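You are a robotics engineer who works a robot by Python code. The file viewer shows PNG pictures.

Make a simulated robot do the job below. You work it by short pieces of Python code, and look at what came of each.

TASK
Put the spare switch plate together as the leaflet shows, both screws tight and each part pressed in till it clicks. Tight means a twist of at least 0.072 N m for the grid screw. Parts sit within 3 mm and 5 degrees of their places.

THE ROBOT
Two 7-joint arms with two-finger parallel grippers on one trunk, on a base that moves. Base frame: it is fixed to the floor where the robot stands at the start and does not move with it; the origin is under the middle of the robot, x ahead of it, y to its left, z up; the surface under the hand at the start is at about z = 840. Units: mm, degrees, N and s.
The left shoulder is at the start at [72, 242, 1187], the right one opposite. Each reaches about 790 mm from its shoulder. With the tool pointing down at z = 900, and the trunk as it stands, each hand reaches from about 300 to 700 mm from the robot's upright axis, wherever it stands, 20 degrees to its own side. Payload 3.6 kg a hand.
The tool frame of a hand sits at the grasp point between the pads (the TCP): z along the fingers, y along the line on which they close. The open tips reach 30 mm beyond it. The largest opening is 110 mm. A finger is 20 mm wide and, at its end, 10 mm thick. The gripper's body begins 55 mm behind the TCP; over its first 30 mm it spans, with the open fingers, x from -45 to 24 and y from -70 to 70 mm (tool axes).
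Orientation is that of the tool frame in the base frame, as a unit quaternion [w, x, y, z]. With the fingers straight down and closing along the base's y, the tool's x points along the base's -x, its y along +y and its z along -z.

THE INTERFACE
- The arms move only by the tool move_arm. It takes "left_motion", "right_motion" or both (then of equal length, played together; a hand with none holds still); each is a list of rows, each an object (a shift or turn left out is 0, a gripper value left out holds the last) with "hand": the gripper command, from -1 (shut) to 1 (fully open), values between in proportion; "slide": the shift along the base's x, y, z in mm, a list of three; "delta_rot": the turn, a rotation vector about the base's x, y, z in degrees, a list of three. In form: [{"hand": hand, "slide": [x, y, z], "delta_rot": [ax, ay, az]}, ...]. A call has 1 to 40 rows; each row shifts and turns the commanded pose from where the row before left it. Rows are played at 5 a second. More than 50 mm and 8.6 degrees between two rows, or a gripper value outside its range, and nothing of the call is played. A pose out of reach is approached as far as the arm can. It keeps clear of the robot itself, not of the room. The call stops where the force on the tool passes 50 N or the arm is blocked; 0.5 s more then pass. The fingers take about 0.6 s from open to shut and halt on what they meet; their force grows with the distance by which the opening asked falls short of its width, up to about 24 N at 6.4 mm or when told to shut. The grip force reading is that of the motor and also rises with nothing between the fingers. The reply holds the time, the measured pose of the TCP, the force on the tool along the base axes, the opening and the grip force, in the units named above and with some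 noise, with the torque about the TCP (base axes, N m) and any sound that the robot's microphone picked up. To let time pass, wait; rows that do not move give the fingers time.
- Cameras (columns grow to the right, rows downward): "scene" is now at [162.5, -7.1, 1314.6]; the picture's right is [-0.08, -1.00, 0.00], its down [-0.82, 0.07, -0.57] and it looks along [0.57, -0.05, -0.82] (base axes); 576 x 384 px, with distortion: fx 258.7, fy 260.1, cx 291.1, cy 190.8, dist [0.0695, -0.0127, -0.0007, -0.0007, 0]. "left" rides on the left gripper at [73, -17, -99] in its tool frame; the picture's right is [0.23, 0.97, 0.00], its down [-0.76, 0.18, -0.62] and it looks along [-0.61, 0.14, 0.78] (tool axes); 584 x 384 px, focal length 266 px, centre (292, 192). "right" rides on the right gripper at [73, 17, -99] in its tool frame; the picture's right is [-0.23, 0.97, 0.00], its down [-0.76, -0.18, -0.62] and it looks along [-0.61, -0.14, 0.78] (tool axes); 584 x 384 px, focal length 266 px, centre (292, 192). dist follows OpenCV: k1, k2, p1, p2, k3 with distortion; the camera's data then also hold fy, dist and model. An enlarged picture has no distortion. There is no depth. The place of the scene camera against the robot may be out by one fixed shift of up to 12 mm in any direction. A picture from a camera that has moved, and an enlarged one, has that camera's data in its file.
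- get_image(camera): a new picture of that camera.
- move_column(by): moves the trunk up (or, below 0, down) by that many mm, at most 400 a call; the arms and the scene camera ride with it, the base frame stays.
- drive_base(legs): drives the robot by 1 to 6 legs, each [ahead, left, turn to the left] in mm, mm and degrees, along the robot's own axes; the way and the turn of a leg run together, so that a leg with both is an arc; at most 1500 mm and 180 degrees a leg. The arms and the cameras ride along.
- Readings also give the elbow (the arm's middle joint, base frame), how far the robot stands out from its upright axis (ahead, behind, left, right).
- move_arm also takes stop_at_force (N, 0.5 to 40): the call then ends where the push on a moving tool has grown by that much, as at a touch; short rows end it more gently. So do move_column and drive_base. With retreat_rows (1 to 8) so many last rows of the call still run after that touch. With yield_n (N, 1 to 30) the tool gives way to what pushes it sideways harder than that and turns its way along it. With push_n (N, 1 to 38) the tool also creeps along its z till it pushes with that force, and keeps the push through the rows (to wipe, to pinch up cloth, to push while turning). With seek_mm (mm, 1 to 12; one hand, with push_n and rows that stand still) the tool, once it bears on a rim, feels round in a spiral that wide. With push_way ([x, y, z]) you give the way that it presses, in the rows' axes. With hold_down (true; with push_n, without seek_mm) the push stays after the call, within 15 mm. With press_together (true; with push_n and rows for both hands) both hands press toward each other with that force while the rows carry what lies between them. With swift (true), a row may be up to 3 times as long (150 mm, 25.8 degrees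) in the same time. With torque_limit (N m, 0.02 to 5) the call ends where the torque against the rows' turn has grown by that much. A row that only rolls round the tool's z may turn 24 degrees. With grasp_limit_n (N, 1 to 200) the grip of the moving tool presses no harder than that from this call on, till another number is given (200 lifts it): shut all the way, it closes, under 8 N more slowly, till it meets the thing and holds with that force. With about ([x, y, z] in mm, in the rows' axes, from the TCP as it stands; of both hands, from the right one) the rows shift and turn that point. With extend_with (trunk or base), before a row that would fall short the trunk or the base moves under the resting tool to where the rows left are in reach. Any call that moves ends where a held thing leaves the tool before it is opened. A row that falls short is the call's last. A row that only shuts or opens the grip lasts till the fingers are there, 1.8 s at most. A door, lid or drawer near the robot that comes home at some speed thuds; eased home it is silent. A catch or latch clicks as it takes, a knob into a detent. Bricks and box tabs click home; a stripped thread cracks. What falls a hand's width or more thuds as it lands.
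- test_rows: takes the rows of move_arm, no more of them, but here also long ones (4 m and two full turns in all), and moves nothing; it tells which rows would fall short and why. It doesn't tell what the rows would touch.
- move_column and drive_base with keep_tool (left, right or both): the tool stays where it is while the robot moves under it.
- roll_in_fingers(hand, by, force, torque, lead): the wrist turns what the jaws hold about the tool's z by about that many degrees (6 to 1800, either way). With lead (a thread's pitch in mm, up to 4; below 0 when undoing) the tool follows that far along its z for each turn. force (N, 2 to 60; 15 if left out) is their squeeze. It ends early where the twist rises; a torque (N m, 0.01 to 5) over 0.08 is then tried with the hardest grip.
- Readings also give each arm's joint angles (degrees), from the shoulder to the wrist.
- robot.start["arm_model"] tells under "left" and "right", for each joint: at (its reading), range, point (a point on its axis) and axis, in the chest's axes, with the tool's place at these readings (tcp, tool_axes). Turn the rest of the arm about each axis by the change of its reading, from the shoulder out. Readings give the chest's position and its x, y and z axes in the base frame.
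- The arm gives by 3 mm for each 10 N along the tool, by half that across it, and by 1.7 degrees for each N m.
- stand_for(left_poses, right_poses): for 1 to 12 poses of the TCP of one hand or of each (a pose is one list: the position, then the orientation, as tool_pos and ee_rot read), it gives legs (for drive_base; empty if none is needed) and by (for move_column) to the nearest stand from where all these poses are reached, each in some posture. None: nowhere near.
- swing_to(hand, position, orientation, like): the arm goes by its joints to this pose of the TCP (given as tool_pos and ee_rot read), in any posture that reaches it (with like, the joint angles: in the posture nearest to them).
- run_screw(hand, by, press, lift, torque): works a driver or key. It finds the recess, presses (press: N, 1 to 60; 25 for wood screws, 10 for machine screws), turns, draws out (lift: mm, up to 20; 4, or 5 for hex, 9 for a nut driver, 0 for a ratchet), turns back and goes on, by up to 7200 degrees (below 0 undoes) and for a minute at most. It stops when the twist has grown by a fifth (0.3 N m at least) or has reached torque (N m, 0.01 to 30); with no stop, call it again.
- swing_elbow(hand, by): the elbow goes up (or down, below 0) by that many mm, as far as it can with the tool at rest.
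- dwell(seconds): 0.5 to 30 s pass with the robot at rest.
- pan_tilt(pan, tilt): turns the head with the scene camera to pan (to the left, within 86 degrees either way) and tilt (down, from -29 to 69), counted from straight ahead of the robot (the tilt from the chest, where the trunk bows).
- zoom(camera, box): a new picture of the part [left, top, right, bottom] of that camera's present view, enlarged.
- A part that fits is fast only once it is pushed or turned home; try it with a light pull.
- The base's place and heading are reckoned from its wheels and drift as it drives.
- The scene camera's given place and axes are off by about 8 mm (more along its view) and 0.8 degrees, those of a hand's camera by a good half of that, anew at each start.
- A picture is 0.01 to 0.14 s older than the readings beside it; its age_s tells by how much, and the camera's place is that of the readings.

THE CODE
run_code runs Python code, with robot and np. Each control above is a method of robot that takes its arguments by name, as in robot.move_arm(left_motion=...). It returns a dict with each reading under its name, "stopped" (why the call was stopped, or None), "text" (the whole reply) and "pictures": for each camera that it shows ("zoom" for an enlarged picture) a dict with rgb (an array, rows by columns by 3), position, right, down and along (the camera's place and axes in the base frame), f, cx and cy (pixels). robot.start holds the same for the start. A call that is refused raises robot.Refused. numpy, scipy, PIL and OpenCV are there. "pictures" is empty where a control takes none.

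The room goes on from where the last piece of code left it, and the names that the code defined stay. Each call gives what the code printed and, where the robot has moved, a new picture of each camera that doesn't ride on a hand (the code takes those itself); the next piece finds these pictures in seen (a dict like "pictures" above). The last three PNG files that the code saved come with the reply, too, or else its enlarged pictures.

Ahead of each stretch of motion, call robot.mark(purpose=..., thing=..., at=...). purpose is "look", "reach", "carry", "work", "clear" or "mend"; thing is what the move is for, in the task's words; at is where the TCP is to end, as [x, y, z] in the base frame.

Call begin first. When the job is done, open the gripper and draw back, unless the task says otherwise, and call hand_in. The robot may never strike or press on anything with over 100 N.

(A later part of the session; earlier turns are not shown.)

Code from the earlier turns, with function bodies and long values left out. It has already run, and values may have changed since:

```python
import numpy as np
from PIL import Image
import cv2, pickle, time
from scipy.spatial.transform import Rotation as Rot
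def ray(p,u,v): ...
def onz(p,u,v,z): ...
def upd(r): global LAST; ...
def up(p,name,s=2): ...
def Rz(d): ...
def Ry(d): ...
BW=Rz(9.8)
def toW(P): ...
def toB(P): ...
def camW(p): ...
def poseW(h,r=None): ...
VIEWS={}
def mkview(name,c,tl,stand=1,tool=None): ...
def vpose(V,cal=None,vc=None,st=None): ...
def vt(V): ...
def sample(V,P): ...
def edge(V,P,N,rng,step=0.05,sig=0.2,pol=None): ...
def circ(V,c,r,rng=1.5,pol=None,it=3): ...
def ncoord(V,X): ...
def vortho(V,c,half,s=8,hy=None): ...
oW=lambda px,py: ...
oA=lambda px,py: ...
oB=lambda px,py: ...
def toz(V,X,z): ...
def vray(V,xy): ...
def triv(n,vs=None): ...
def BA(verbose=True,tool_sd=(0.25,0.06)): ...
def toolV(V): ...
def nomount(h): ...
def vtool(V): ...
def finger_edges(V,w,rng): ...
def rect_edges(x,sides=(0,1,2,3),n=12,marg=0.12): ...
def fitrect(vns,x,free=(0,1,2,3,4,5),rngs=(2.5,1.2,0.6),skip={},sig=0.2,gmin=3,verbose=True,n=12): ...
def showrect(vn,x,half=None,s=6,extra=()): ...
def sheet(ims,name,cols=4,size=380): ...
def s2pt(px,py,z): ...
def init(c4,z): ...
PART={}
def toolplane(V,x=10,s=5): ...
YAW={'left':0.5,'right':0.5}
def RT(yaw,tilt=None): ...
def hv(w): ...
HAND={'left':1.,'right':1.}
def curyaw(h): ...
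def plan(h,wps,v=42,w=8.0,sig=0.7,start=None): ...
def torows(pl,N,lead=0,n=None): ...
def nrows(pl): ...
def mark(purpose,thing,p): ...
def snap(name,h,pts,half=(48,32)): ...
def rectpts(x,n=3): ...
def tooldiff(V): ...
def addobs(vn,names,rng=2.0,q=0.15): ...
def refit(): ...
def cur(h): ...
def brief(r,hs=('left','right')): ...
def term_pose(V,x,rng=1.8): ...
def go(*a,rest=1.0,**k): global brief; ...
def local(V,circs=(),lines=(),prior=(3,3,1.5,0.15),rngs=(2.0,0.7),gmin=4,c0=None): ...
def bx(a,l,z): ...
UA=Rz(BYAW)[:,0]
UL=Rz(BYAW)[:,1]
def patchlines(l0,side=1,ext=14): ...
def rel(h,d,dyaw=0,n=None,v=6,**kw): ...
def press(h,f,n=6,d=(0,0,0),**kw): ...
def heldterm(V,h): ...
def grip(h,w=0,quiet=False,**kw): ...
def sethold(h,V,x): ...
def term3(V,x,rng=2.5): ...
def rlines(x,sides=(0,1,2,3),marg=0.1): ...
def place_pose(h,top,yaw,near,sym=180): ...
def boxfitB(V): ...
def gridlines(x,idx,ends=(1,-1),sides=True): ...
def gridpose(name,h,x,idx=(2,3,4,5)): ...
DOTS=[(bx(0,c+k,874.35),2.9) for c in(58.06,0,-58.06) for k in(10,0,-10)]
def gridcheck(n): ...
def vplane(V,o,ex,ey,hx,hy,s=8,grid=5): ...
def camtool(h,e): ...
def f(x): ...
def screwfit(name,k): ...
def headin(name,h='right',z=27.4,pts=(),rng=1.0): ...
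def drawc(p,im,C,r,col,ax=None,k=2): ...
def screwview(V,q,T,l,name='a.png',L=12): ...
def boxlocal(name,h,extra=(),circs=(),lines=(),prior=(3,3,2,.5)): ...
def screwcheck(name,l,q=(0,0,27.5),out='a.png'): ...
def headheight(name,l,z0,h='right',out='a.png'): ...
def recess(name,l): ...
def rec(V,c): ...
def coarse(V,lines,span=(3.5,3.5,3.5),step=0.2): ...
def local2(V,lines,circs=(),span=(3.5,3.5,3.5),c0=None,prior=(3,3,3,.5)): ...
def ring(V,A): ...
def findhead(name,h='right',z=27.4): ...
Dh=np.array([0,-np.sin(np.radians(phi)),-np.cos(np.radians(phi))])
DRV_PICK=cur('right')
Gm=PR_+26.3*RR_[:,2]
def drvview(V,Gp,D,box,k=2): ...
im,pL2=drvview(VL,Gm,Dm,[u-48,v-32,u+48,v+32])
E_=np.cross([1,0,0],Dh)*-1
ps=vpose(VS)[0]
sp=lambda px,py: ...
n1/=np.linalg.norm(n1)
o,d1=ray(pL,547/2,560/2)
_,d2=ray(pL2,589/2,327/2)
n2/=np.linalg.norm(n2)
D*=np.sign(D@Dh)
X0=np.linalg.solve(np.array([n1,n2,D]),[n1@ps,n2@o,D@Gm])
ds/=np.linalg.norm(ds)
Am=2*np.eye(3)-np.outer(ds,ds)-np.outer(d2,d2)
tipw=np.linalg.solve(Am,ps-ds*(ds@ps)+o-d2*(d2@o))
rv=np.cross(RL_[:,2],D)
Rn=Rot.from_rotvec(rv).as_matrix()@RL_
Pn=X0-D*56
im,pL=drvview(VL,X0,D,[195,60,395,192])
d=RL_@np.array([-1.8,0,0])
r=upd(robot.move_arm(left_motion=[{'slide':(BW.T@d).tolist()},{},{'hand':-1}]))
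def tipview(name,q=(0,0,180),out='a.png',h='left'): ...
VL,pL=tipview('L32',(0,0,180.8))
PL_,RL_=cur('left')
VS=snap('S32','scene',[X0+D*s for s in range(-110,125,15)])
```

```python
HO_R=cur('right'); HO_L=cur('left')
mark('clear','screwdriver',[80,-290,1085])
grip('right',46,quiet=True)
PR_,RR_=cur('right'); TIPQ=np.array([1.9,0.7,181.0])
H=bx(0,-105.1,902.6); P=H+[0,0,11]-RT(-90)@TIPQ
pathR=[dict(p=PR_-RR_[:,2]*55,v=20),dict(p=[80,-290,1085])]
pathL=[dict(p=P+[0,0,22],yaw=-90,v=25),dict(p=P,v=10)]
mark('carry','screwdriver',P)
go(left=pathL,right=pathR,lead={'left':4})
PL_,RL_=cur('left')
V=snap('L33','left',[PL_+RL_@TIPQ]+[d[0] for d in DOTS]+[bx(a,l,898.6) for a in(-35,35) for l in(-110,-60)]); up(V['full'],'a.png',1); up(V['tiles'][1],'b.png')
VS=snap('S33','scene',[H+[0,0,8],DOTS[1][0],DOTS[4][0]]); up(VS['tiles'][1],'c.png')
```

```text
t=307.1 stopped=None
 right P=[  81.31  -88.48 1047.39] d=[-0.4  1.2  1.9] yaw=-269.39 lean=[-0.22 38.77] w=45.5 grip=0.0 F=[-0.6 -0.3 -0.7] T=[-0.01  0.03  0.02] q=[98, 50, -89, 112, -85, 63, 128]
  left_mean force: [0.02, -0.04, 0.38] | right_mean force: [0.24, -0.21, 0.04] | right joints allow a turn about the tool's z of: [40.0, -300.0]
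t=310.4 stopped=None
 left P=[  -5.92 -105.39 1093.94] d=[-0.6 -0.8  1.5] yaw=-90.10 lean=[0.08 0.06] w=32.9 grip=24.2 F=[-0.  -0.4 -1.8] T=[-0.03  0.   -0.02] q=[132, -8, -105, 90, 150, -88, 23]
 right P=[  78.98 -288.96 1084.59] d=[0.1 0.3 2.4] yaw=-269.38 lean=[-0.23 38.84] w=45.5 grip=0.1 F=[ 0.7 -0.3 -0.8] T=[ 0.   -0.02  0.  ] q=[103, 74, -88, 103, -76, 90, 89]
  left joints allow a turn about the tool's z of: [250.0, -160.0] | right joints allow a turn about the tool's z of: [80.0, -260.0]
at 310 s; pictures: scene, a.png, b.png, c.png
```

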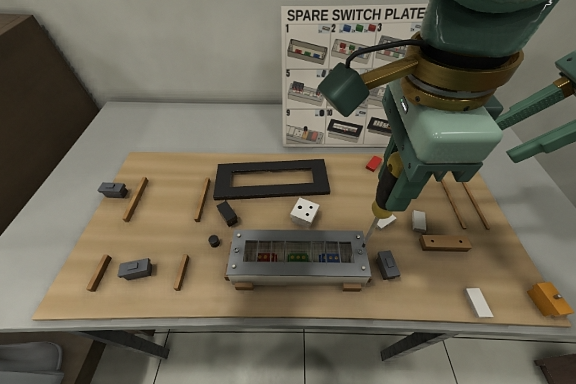

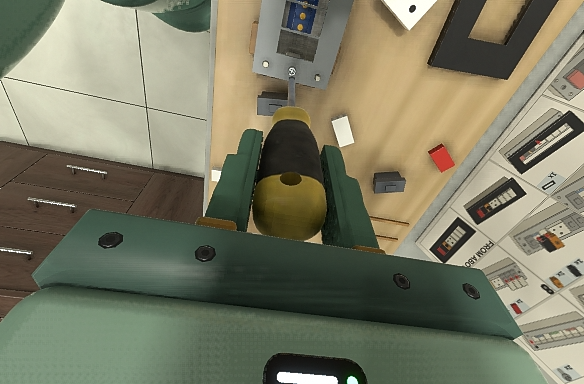

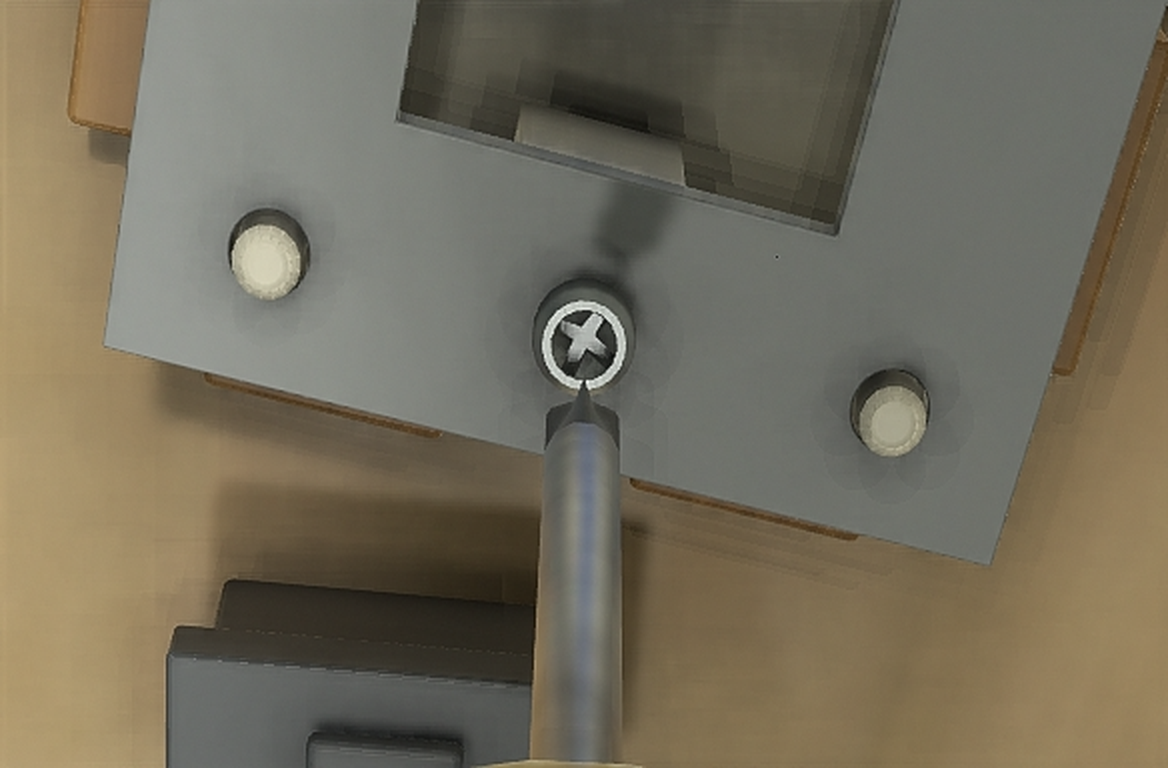

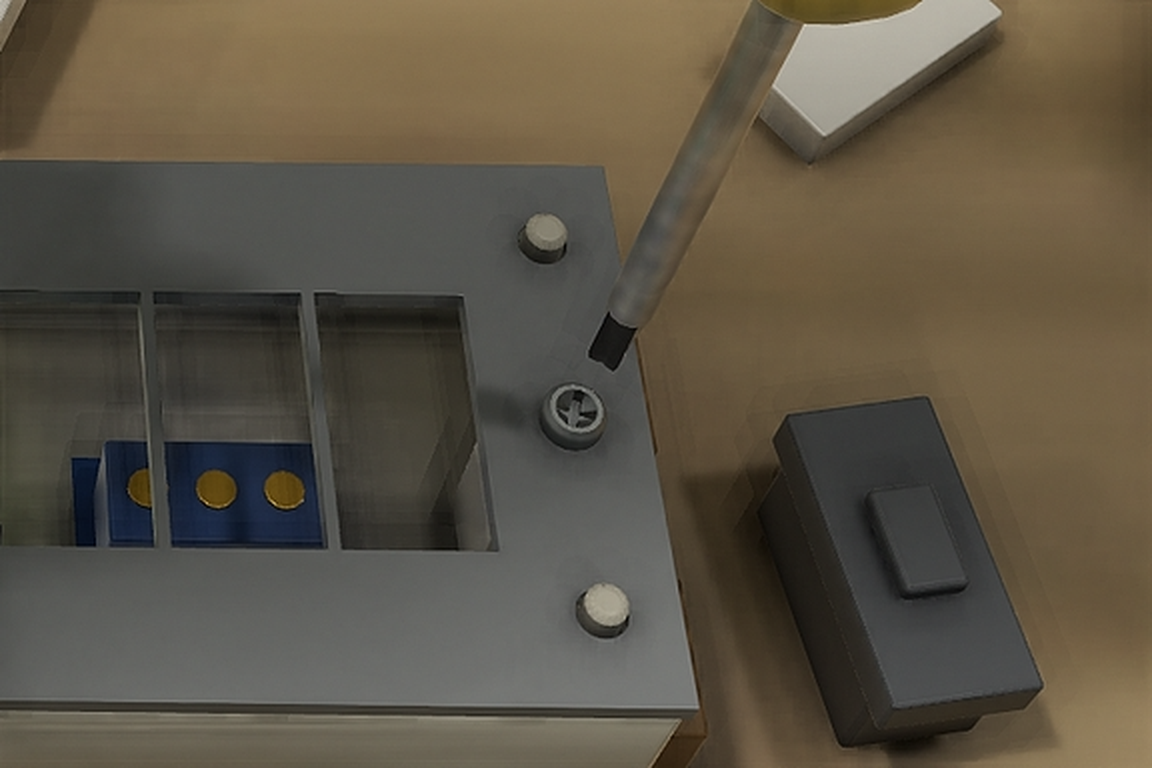

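```python
def tiprel(V,VS,hl,tl,hs,ts,H):
    Am=np.zeros((3,3));b_=np.zeros(3); Ls=[]
    for W_,hh,tt in((V,hl,tl),(VS,hs,ts)):
        p=vt(W_)[1]; Hh=onz(p,hh[0]/2,hh[1]/2,H[2]); o,d=ray(p,tt[0]/2,tt[1]/2); o=o-Hh; Mx=np.eye(3)-np.outer(d,d);Am+=Mx;b_+=Mx@o; Ls.append((o,d))
    X=np.linalg.solve(Am,b_); print('tip - head',X.round(2),[round(float(np.linalg.norm(np.cross(X-o,d))),2) for o,d in Ls]); return X
X=tiprel(V,VS,(584,346),(584,378),(575,408),(603,364),H)
p=vt(V)[1]; o,d=ray(p,292,189); o=RL_.T@(o-PL_); d=RL_.T@d; print('tip in tool',o+d*(181-o[2])/d[2], 'model',PL_+RL_@TIPQ-onz(p,292,173,902.6))
```

```text
tip - head [-0.33  0.17 14.31] [0.98, 0.98]
tip in tool [  1.81599082   0.26120391 181.        ] model [ 0.40106467  0.2277112  10.34702445]
at 310 s; pictures: none, as the robot has not moved
```

```python
mark('work','grid screw',PL_-[0,0,13])
rel('left',[-0.2,-0.2,-4.5])
r=upd(robot.run_screw(hand='left',by=360,press=10,lift=4,torque=0.12)); time.sleep(1); brief(r,['left'])
PL_,RL_=cur('left'); V=snap('L34','left',[H]); up(V['tiles'][1],'a.png',1)
VS=snap('S34','scene',[H+[0,0,8]]); up(VS['tiles'][1],'b.png',1)
```

```text
t=311.0 stopped=None
 left P=[  -8.31 -105.14 1090.35] d=[ 0.8 -1.3  0.6] yaw=-90.13 lean=[ 0.1  -0.02] w=32.9 grip=23.9 F=[ 0.1 -0.1 -0.5] T=[-0.01  0.03  0.01] q=[132, -8, -105, 90, 150, -87, 23]
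  left joints allow a turn about the tool's z of: [250.0, -160.0]
t=329.9 stopped=the twist has grown
 left P=[  -8.21 -103.75 1076.81] d=[ 1.5 -1.1  1.6] yaw=-130.58 lean=[ 0.26 -0.31] w=32.9 grip=23.1 F=[-0.1 -0.  -1.3] T=[-0.04 -0.03 -0.02] q=[121, -5, -97, 92, 142, -96, -8]
  turned: 4.0 | stopped: the twist has grown
at 330 s; pictures: scene, a.png, b.png
```

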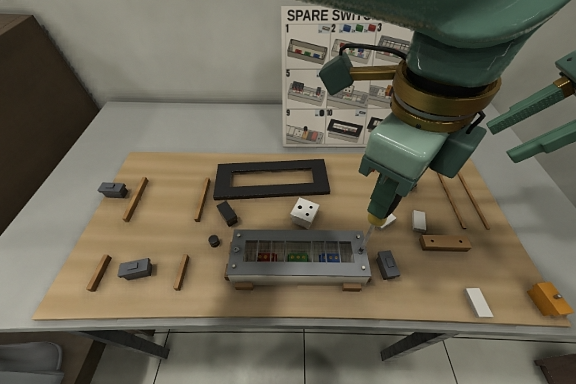

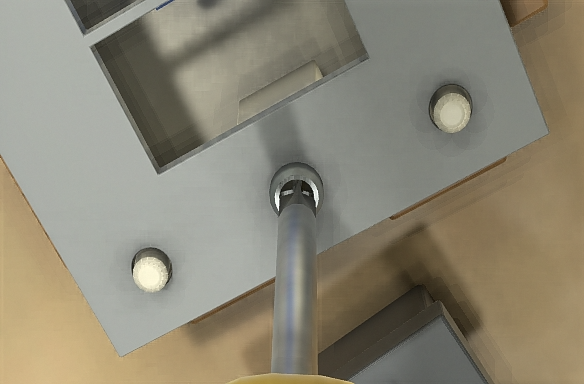

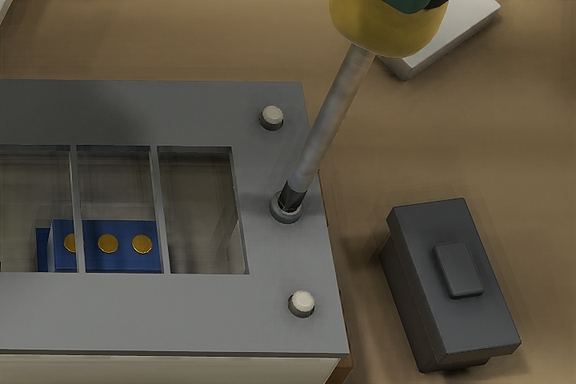

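```python
YAW['left']=-130.6
def twist(h,n=12,step=1.5,lim=0.11):
    P,R=cur(h); ax=BW.T@R[:,2]; tip=(BW.T@(R@TIPQ)).tolist()
    r=upd(robot.move_arm(**{h+'_motion':[{},{},{}]+[{'delta_rot':(ax*step).tolist()}]*n},push_n=8,torque_limit=lim,about=tip)); brief(r,[h])
    ts=[r[h+'_wrist_torque']]; print('twist about the tool',np.round(-np.array(ts)@ax,3)); return r
TIPQ=np.array([1.0,0.3,177.3])
r=twist('left')
```

```text
t=332.2 stopped=stopped in row 9 (left hand): the torque grew by the amount asked; the commanded pose is now the measured one
 left P=[  -7.47 -103.13 1077.4 ] d=[ 1.3 -1.1  0.2] yaw=-136.93 lean=[-0.15 -0.44] w=32.9 grip=23.5 F=[-0.7  1.  -0.9] T=[0.04 0.02 0.03] q=[119, -5, -96, 91, 141, -98, -13]
  left joints allow a turn about the tool's z of: [200.0, -210.0] | stopped in row 9 (left hand): the torque grew by the amount asked; the commanded pose is now the measured one
twist about the tool [0.03]
at 332 s; pictures: scene
```

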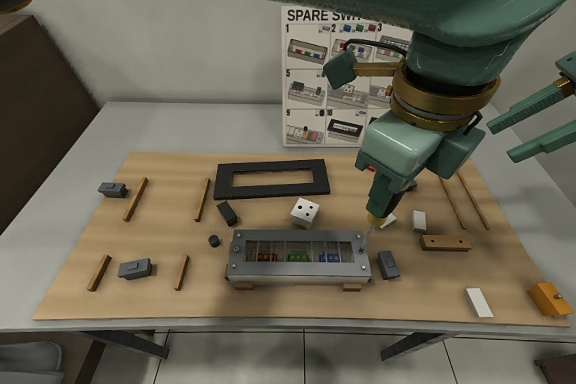

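```python
YAW['left']=-137
pl=cur('left')[0]; H=bx(0,105.1,903.4); P=H+[0,0,8]-RT(-90)@TIPQ
mark('carry','screwdriver',P)
go(left=[dict(p=pl+[0,0,14],v=8),dict(p=pl+[0,8,35],v=20),dict(p=P+[0,-8,18],yaw=-90),dict(p=P,v=9)])
PL_,RL_=cur('left')
V=snap('L35','left',[PL_+RL_@TIPQ]); up(V['tiles'][1],'a.png')
VS=snap('S35','scene',[H+[0,0,8],bx(0,-105,902)]); up(VS['tiles'][1],'b.png'); up(VS['tiles'][2],'c.png',1)
```

```text
t=335.3 stopped=None
 left P=[  -7.05  107.61 1087.63] d=[-0.1 -0.3  0.6] yaw=-89.72 lean=[ 0.35 -0.33] w=32.9 grip=24.2 F=[ 0.1  0.  -1.2] T=[ 0.01  0.03 -0.01] q=[132, 32, -108, 123, 141, -90, 20]
  left joints allow a turn about the tool's z of: [240.0, -190.0]
at 335 s; pictures: scene, a.png, b.png, c.png
```

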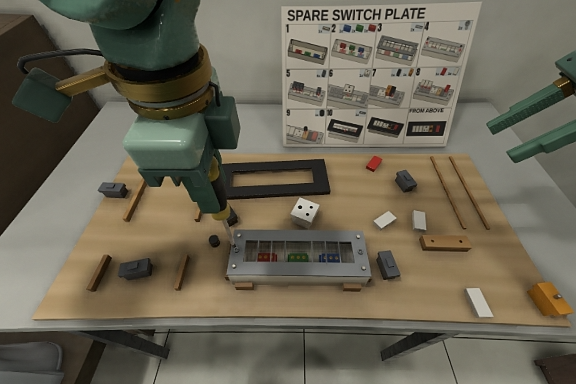

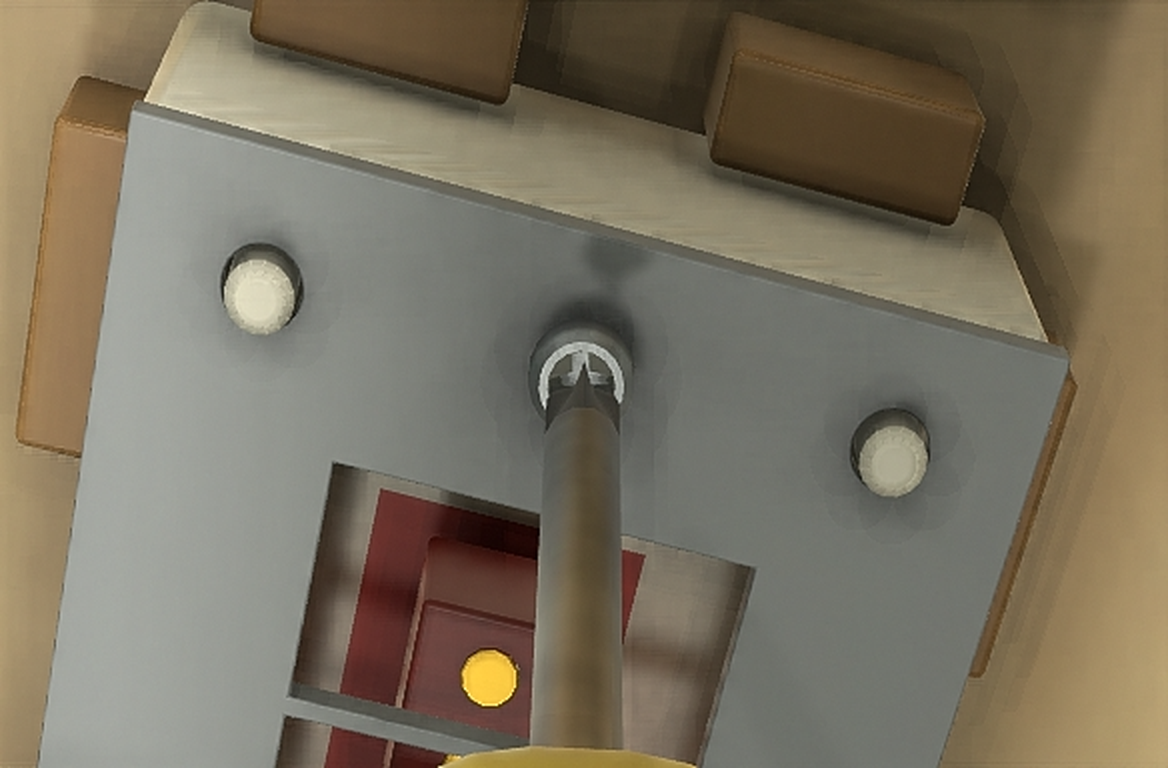

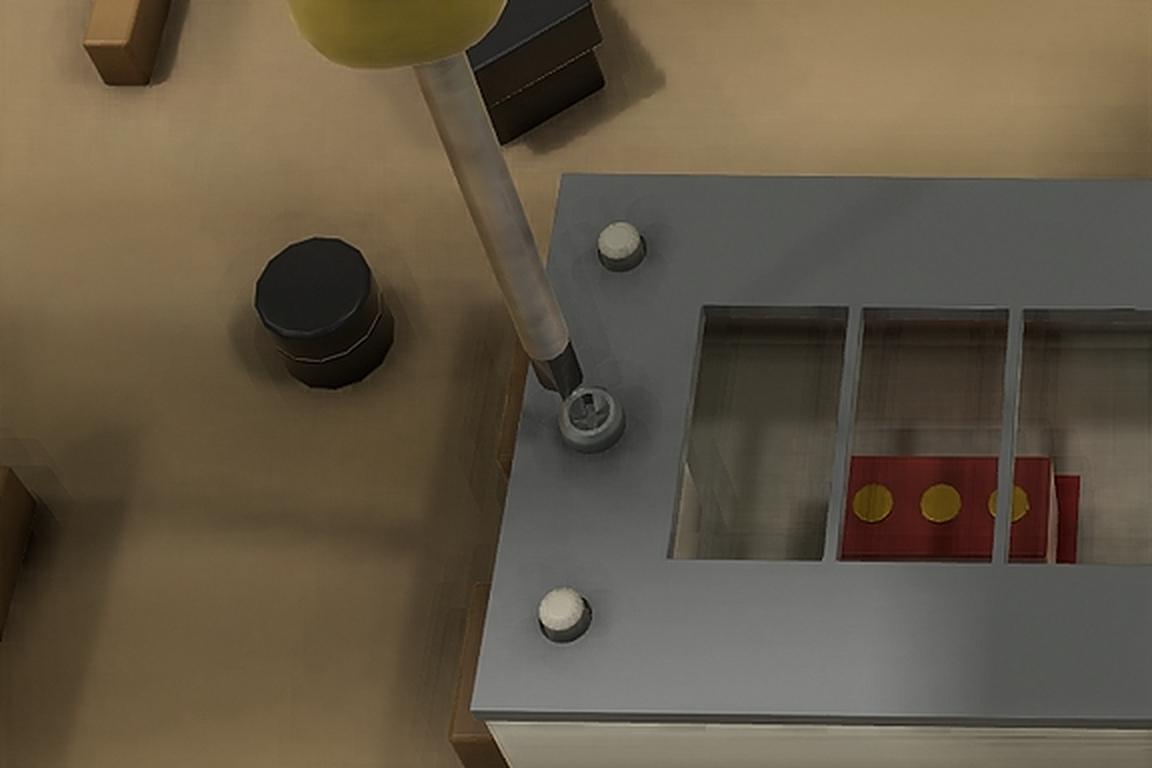

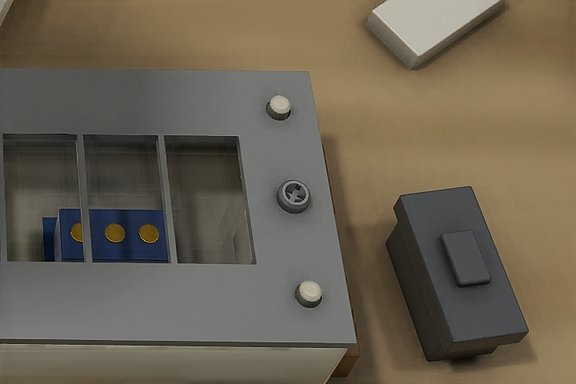

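```python
X=tiprel(V,VS,(581,385),(584,364),(591,412),(569,392),H)
p=vt(V)[1]; o,d=ray(p,292,182); o=RL_.T@(o-PL_); d=RL_.T@d; q=o+d*(177.3-o[2])/d[2]; X2=PL_+RL_@q-onz(p,581/2,385/2,H[2]); print('tip in tool',q,X2)
Xm=(X+X2)/2
rel('left',[-Xm[0],-Xm[1]*0.85,min(0,6-Xm[2])])
V=snap('L36','left',[PL_+RL_@TIPQ]); up(V['tiles'][1],'a.png',1)
VS=snap('S36','scene',[H+[0,0,8]]); up(VS['tiles'][1],'b.png',1)
```

```text
tip - head [0.01 2.65 5.11] [0.65, 0.65]
tip in tool [2.94037410e+00 3.47149666e-03 1.77300000e+02] [-0.61129539  3.56938876  6.92120316]
t=335.9 stopped=None
 left P=[  -5.67  104.33 1088.36] d=[-0.2 -1.   0. ] yaw=-89.66 lean=[ 0.34 -0.2 ] w=32.9 grip=24.2 F=[ 1.1  0.1 -2.1] T=[0.01 0.   0.02] q=[132, 32, -108, 123, 141, -90, 20]
  left joints allow a turn about the tool's z of: [240.0, -190.0]
at 336 s; pictures: scene, a.png, b.png
```

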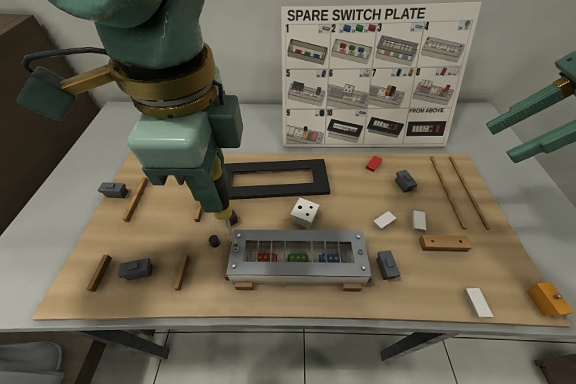

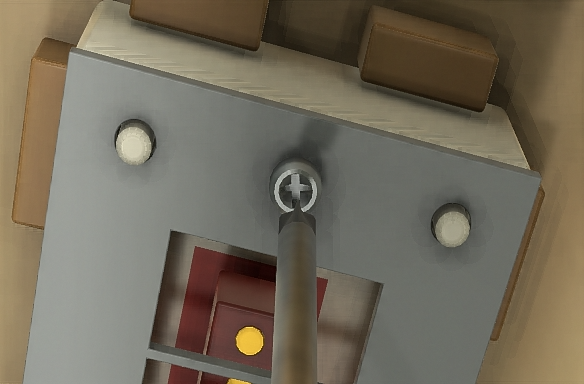

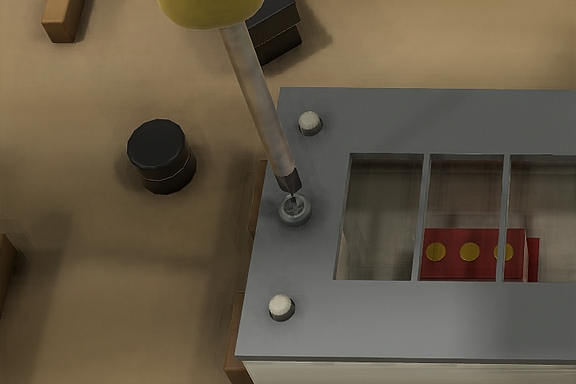

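```python
TIPQ=np.array([2.9,0.0,177.3])
mark('work','second grid screw',cur('left')[0]-[0,0,10])
r=upd(robot.run_screw(hand='left',by=720,press=10,lift=4,torque=0.12)); time.sleep(1); brief(r,['left'])
PL_,RL_=cur('left'); V=snap('L37','left',[H]); up(V['tiles'][1],'a.png',1)
VS=snap('S37','scene',[H+[0,0,8]]); up(VS['tiles'][1],'b.png',1)
```

```text
t=390.3 stopped=the twist has grown
 left P=[  -3.81  107.73 1075.8 ] d=[-0.8 -1.6  1.6] yaw=-98.19 lean=[-0.15 -0.92] w=32.9 grip=24.1 F=[-0.2 -0.6  1.5] T=[ 0.04 -0.05  0.03] q=[129, 33, -107, 123, 139, -90, 12]
  turned: 268.0 | stopped: the twist has grown
at 390 s; pictures: scene, a.png, b.png
```

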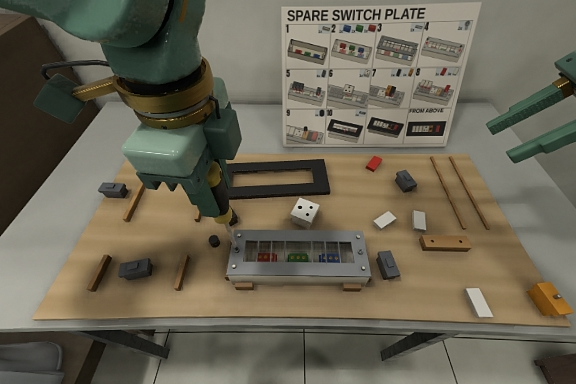

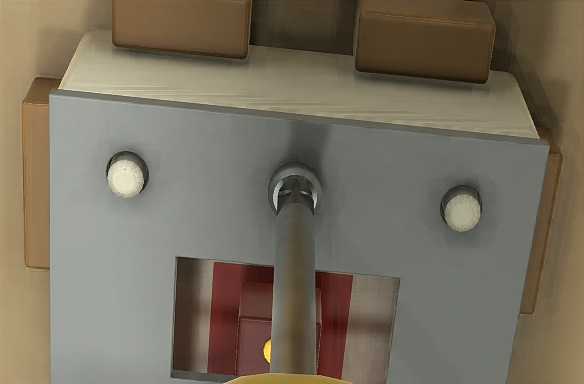

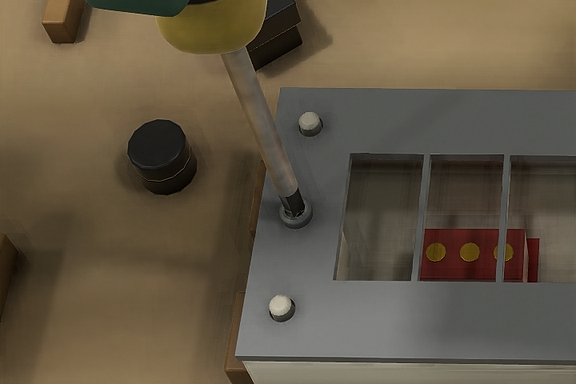

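```python
YAW['left']=-98.2
r=twist('left',n=16)
```

```text
t=392.8 stopped=stopped in row 10 (left hand): the torque grew by the amount asked; the commanded pose is now the measured one
 left P=[  -4.6   106.79 1076.46] d=[-0.2 -0.2  0.2] yaw=-105.82 lean=[-0.05 -0.73] w=32.9 grip=23.9 F=[-0.4  0.3  1.4] T=[ 0.03  0.06 -0.02] q=[128, 33, -106, 123, 139, -92, 6]
  left joints allow a turn about the tool's z of: [230.0, -210.0] | stopped in row 10 (left hand): the torque grew by the amount asked; the commanded pose is now the measured one
twist about the tool [-0.019]
at 393 s; pictures: scene
```

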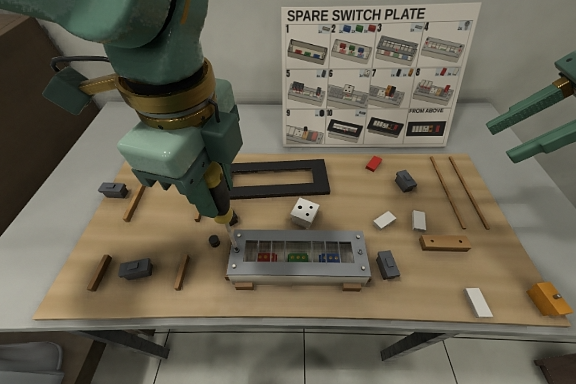

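```python
YAW['left']=-105.8
pl=cur('left')[0]; PRg,RRg=HO_R; PLg,RLg=HO_L
mark('carry','screwdriver',PLg)
go(left=[dict(p=pl+[0,0,14],v=8),dict(p=pl+[4,-6,42],v=20),dict(p=PLg,R=RLg,yaw=-90,v=25)],
   right=[dict(p=PRg-RRg[:,2]*62,R=RRg,yaw=-269.4,v=25)],lead={'right':8})
VS=snap('S38','scene',[bx(0,105,902),bx(0,-105,902)]+[d[0] for d in DOTS]+[X0+D*s for s in range(-110,125,15)])
z=898.6; outl=[(bx(-41,-110,z),bx(-41,110,z),-UA),(bx(35,116.15,z),bx(-35,116.15,z),UL),(bx(35,-116.15,z),bx(-35,-116.15,z),-UL),(bx(41,-110,z),bx(41,110,z),UA)]
Ts,shs=local2(VS,outl,span=(2,2,.01),prior=(3,3,.05,.5))
ims=[]
for l in(105.1,-105.1):
    A=Ts(bx(0,l,z)); c=circ(VS,A+[0,0,4],2.85,rng=.5); pos=vpose(VS)[0]; d=c[0]-pos; k=((A-pos)[:2]@d[:2])/(d[:2]@d[:2]); print(l,(pos+k*d-A).round(2),np.round(c[1:],2))
    d=A-pos; d[2]=0; d/=np.linalg.norm(d); ims.append(vplane(VS,A,[d[1],-d[0],0],[0,0,1],12,14,16,4))
sheet(ims,'a.png',cols=2); Image.fromarray(vplane(VS,Gm,Dh,E_,150,50,5,10)).save('b.png')
PR_,RR_=cur('right'); VR=snap('R40','right',[X0+D*s for s in range(-40,60,15)]); up(VR['full'],'c.png')
```

```text
t=396.7 stopped=None
 left P=[  76.6   -31.28 1068.73] d=[ 2.  -0.3  1.1] yaw=-90.17 lean=[  0.05 -40.36] w=32.9 grip=23.5 F=[ 0.  -0.6 -0.9] T=[ 0.06 -0.03  0.01] q=[102, 30, -91, 106, 121, -54, -6]
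 right P=[  81.59 -130.53 1094.72] d=[-0.8  0.9  1.5] yaw=-269.34 lean=[-0.75 38.67] w=45.5 grip=0.1 F=[ 0.1 -0.5  0.5] T=[-0.01 -0.    0.01] q=[102, 55, -86, 111, -80, 72, 121]
  left joints allow a turn about the tool's z of: [180.0, -220.0] | right joints allow a turn about the tool's z of: [50.0, -290.0]
  local shift [ 0.12  0.06 -0.07 -0.07] {'l0': -0.04, 'l1': -0.05, 'l2': -0.05, 'l3': -0.0}
  coarse [-0.2  0.4 -0. ]
105.1 [-0.05  0.1   4.2 ] [2.89 0.03 0.05]
-105.1 [-0.04 -0.06  4.07] [2.9  0.04 0.06]
at 397 s; pictures: scene, a.png, b.png, c.png
```

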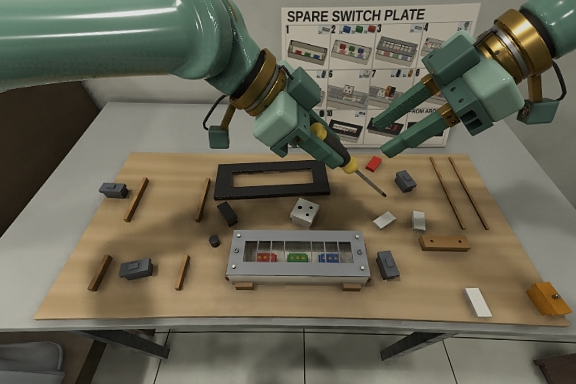

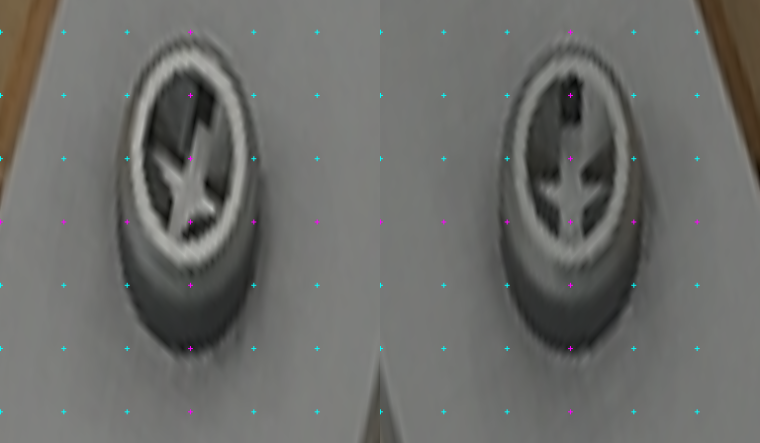

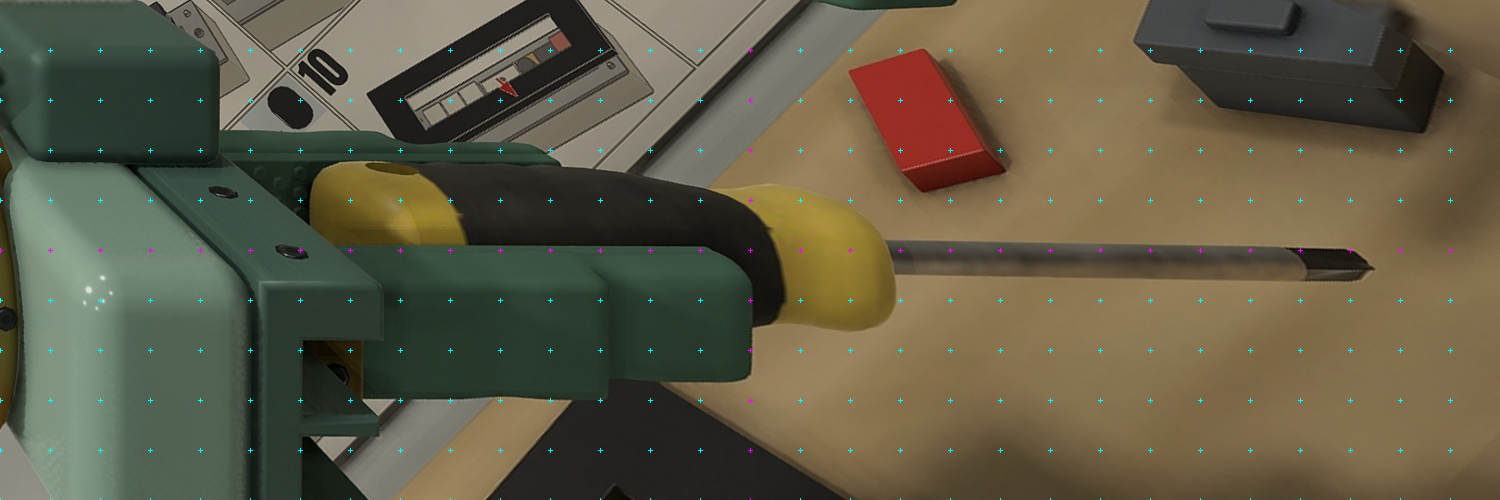

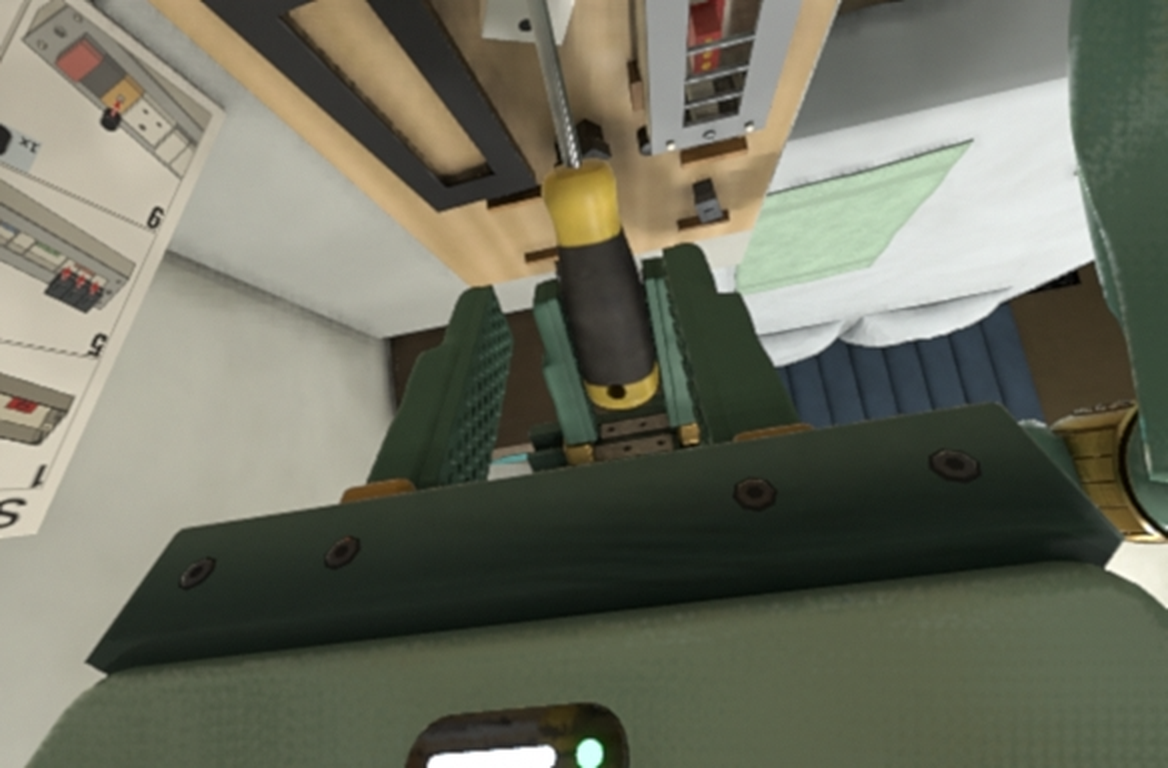

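```python
tgt=PRg+np.array([-1.8,0,0])+RRg[:,2]*0.8
mark('reach','screwdriver',tgt)
go(right=[dict(p=tgt,R=RRg,yaw=-269.4,v=18,w=42)])
r=grip('right',0)
if 25<r['right_width']<29:
    grip('left',50)
    PR_,RR_=cur('right'); V=snap('R41','right',[PR_+RR_@np.array([s,j,26.3]) for s in range(-60,75,15) for j in(-8,8)])
    V0=VIEWS['R30']; P0,R0_=vtool(V0)
    Image.fromarray(np.vstack([vplane(W_,p+R_@np.array([0,0,26.3]),R_[:,0],R_[:,1],80,25,8,10) for W_,p,R_ in((V0,P0,R0_),(V,PR_,RR_))])).save('a.png')
```

```text
t=398.7 stopped=None
 right P=[  79.94  -87.31 1048.49] d=[0.2 1.1 0.2] yaw=-269.24 lean=[-0.74 38.68] w=41.7 grip=0.1 F=[-0.9  0.5  0.2] T=[ 0.   -0.02 -0.02] q=[97, 49, -88, 112, -85, 63, 128]
  right joints allow a turn about the tool's z of: [40.0, -300.0]
t=399.3 stopped=None
 right P=[  80.64  -86.98 1049.86] d=[-0.9  0.6 -1.1] yaw=-269.37 lean=[-0.52 38.7 ] w=26.6 grip=23.8 F=[ 1.   0.4 -0.5] T=[-0.01  0.05 -0.06] q=[97, 49, -88, 112, -85, 63, 128]
  left_mean force: [-0.23, -0.27, -0.94] | right_mean force: [0.59, 0.4, 0.17] | right joints allow a turn about the tool's z of: [40.0, -300.0]
t=399.9 stopped=None
 left P=[  79.57  -30.65 1069.98] d=[ 0.8 -2.1  2.1] yaw=-90.23 lean=[ -0.29 -40.39] w=50.0 grip=0.1 F=[ 0.5 -0.1 -0.3] T=[ 0.01 -0.01  0.02] q=[102, 30, -91, 106, 122, -55, -6]
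  left_mean force: [-0.56, -0.12, -0.05] | right_mean force: [0.57, -0.35, 0.34] | left joints allow a turn about the tool's z of: [180.0, -220.0]
at 400 s; pictures: scene, a.png
```

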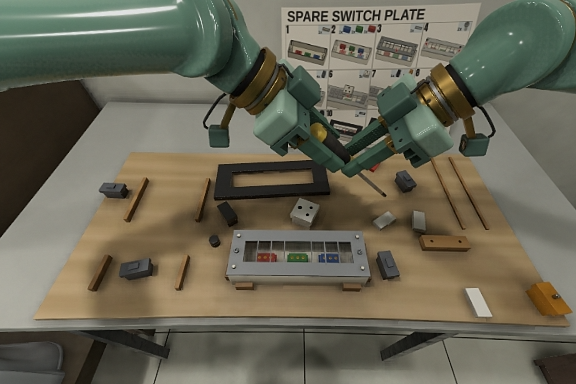

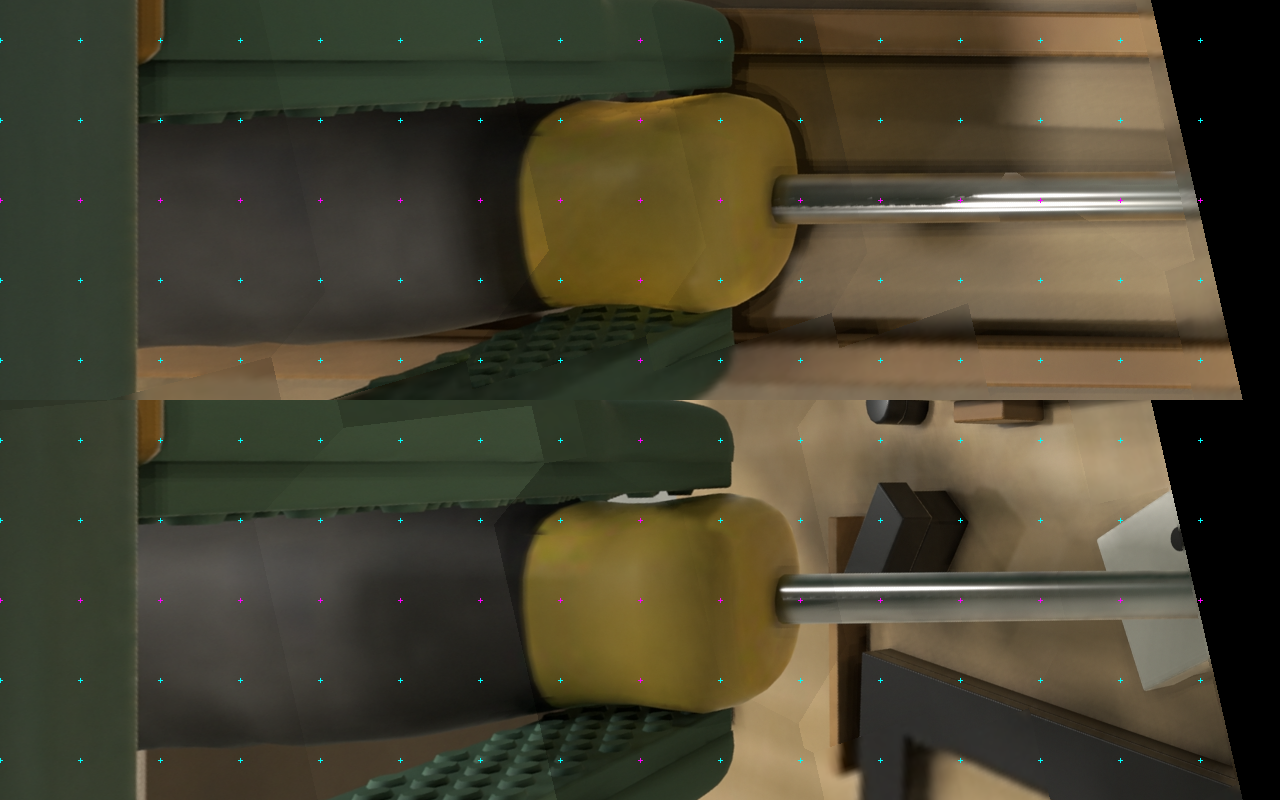

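```python
PL_,RL_=cur('left'); b=PART['swB']; Pd,Rd=DRV_PICK
pathL=[dict(p=PL_-RL_[:,2]*75,v=24),dict(p=[b[0]+6,b[1]-25,985],yaw=b[3]-270,w=60),dict(p=[b[0],b[1],930],v=20)]
pathR=[dict(p=[Pd[0]-4,Pd[1]+10,975],yaw=-186),dict(p=[Pd[0],Pd[1],930],yaw=-180.6,v=22),dict(p=Pd+[0,0,7],v=10)]
pl_={h:plan(h,p) for h,p in(('left',pathL),('right',pathR))}; N=max(nrows(pl_['left']),nrows(pl_['right'])+4)
t=robot.test_rows(left_motion=torows(pl_['left'],N,0,nrows(pl_['left'])),right_motion=torows(pl_['right'],N,4,nrows(pl_['right'])))['text']; print(t)
if 'every row' in t:
    mark('carry','screwdriver',Pd)
    go(left=pathL,right=pathR,lead={'right':4})
    V=snap('R42','right',[[a,-350+j,862] for a in range(80,225,20) for j in(-14,14)])
    Image.fromarray(np.rot90(vortho(V,[160,-350,855],110,6,35),-1)).save('b.png')
ims=[]
for vn,n,side in(('S0','swC',2),('S0','swD',2),('S0','black',2),('S0','orange',2),('R3','sock',2),('R6','swC',1)):
    x=PART[n]; u=Rz(x[3])[:,0]; v=Rz(x[3])[:,1]
    nn,tt,dd=(-u,-v,x[4]/2) if side==2 else (v,-u,x[5]/2)
    ims.append(vplane(VIEWS[vn],x[:3]+nn*dd-[0,0,15],tt,[0,0,1],27,25,8,5))
sheet(ims,'a.png',cols=3,size=432)
```

```text
every row is in reach
t=405.4 stopped=None
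 left P=[-21.7  281.79 931.24] d=[-0.2 -0.3  0.4] yaw=-167.31 lean=[ 0.15 -0.02] w=60.3 grip=0.1 F=[ 0.8  0.  -0.2] T=[-0.    0.02 -0.02] q=[86, 70, -91, 133, 109, -101, -72]
 right P=[ 145.63 -351.83  894.48] d=[1.6 1.4 0.8] yaw=-181.06 lean=[-0.35  0.09] w=26.6 grip=24.2 F=[ 0.2  0.2 -0.5] T=[0.03 0.02 0.02] q=[102, 54, -114, 88, -110, 82, 12]
  left joints allow a turn about the tool's z of: [100.0, -250.0] | right joints allow a turn about the tool's z of: [160.0, -180.0]
at 405 s; pictures: scene, b.png, a.png
```

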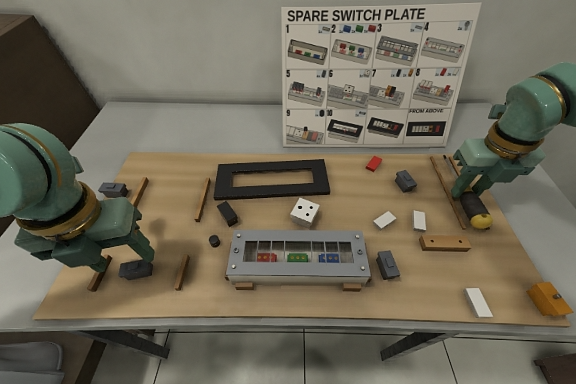

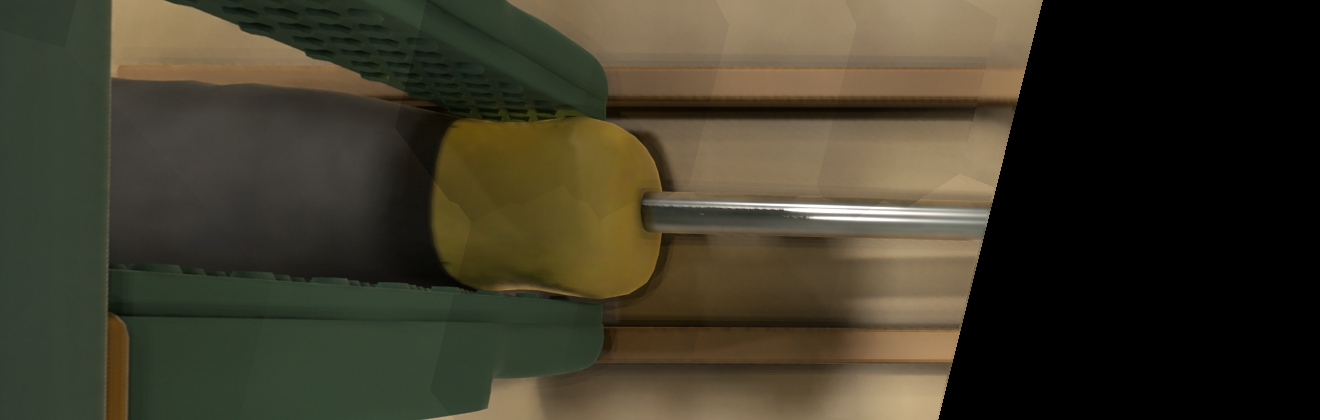

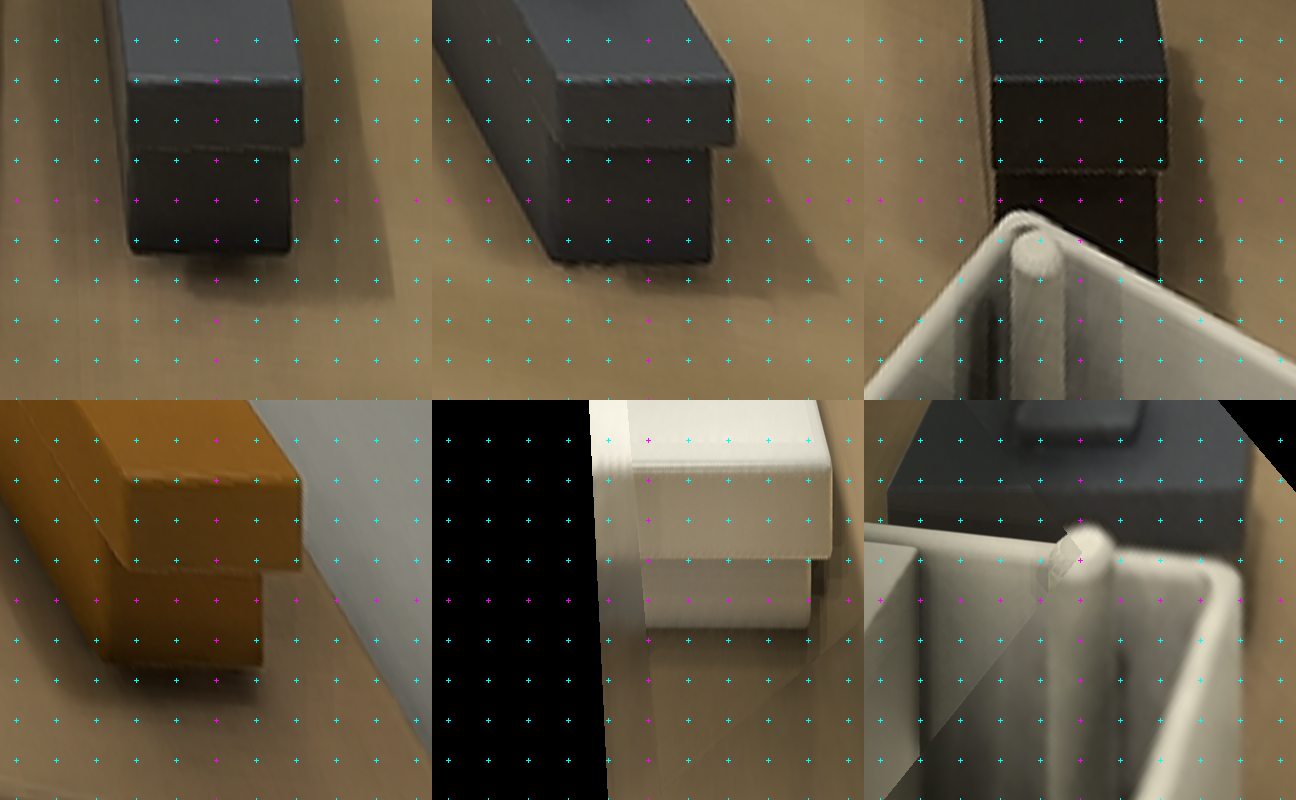

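```python
r=upd(robot.move_arm(right_motion=[{'slide':(BW.T@np.array([0,0.8,-2.5])).tolist(),'delta_rot':[0,0,0.5]},{'slide':[0,0,-2]},{'slide':[0,0,-1.3]},{'slide':[0,0,-1.2]}],stop_at_force=2.5)); YAW['right']=-180.6; brief(r,['right'])
mark('clear','screwdriver',[146,-350,940])
grip('right',42,quiet=True)
def partfit(name,h,n,x=None,extra=(),sides=(0,1,2,3),span=(3.5,3.5,2.5),zprior=1.0,lines=()):
    x=np.array(PART[n] if x is None else x,float); V=snap(name,h,rectpts(x)+list(extra))
    T,sh=local2(V,rlines(x,sides)+list(lines),span=span,c0=x[:3]*[1,1,0],prior=(3,3,zprior,2))
    y=np.r_[T(x[:3]),x[3]+sh[3],x[4:]]; P,R=vtool(V); print(' ',n,y[:4].round(2),'in tool',(R.T@(y[:3]-P)).round(2)); return V,y
V,xb=partfit('L40','left','swB')
sheet([V['full']['rgb'],showrect('L40',xb)],'a.png',cols=2,size=560)
```

```text
t=406.7 stopped=None
 right P=[ 145.84 -349.29  887.81] d=[-0.8  0.4  0.4] yaw=-180.54 lean=[-0.4   0.02] w=26.6 grip=24.0 F=[ 0.   1.1 -0.3] T=[-0.   -0.04  0.03] q=[101, 53, -114, 88, -110, 81, 12]
  right joints allow a turn about the tool's z of: [160.0, -180.0]
t=407.4 stopped=None
 right P=[ 145.69 -349.31  887.74] d=[-0.8  0.4  0.4] yaw=-180.54 lean=[-0.42  0.02] w=42.4 grip=0.0 F=[-0.9 -0.3 -1.3] T=[ 0.01 -0.03  0.  ] q=[101, 53, -114, 88, -110, 81, 12]
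  left_mean force: [0.0, 0.39, -0.11] | right_mean force: [0.33, -0.11, -0.4] | right joints allow a turn about the tool's z of: [160.0, -180.0]
  local shift [-0.    0.06  0.16  0.06] {'l0': -0.0, 'l1': 0.04, 'l2': -0.02, 'l3': 0.06}
  coarse [ 0.5 -0.1  0.7]
  swB [-21.54 282.35 877.24 102.78] in tool [ 0.18 -0.36 53.31]
at 407 s; pictures: scene, a.png
```

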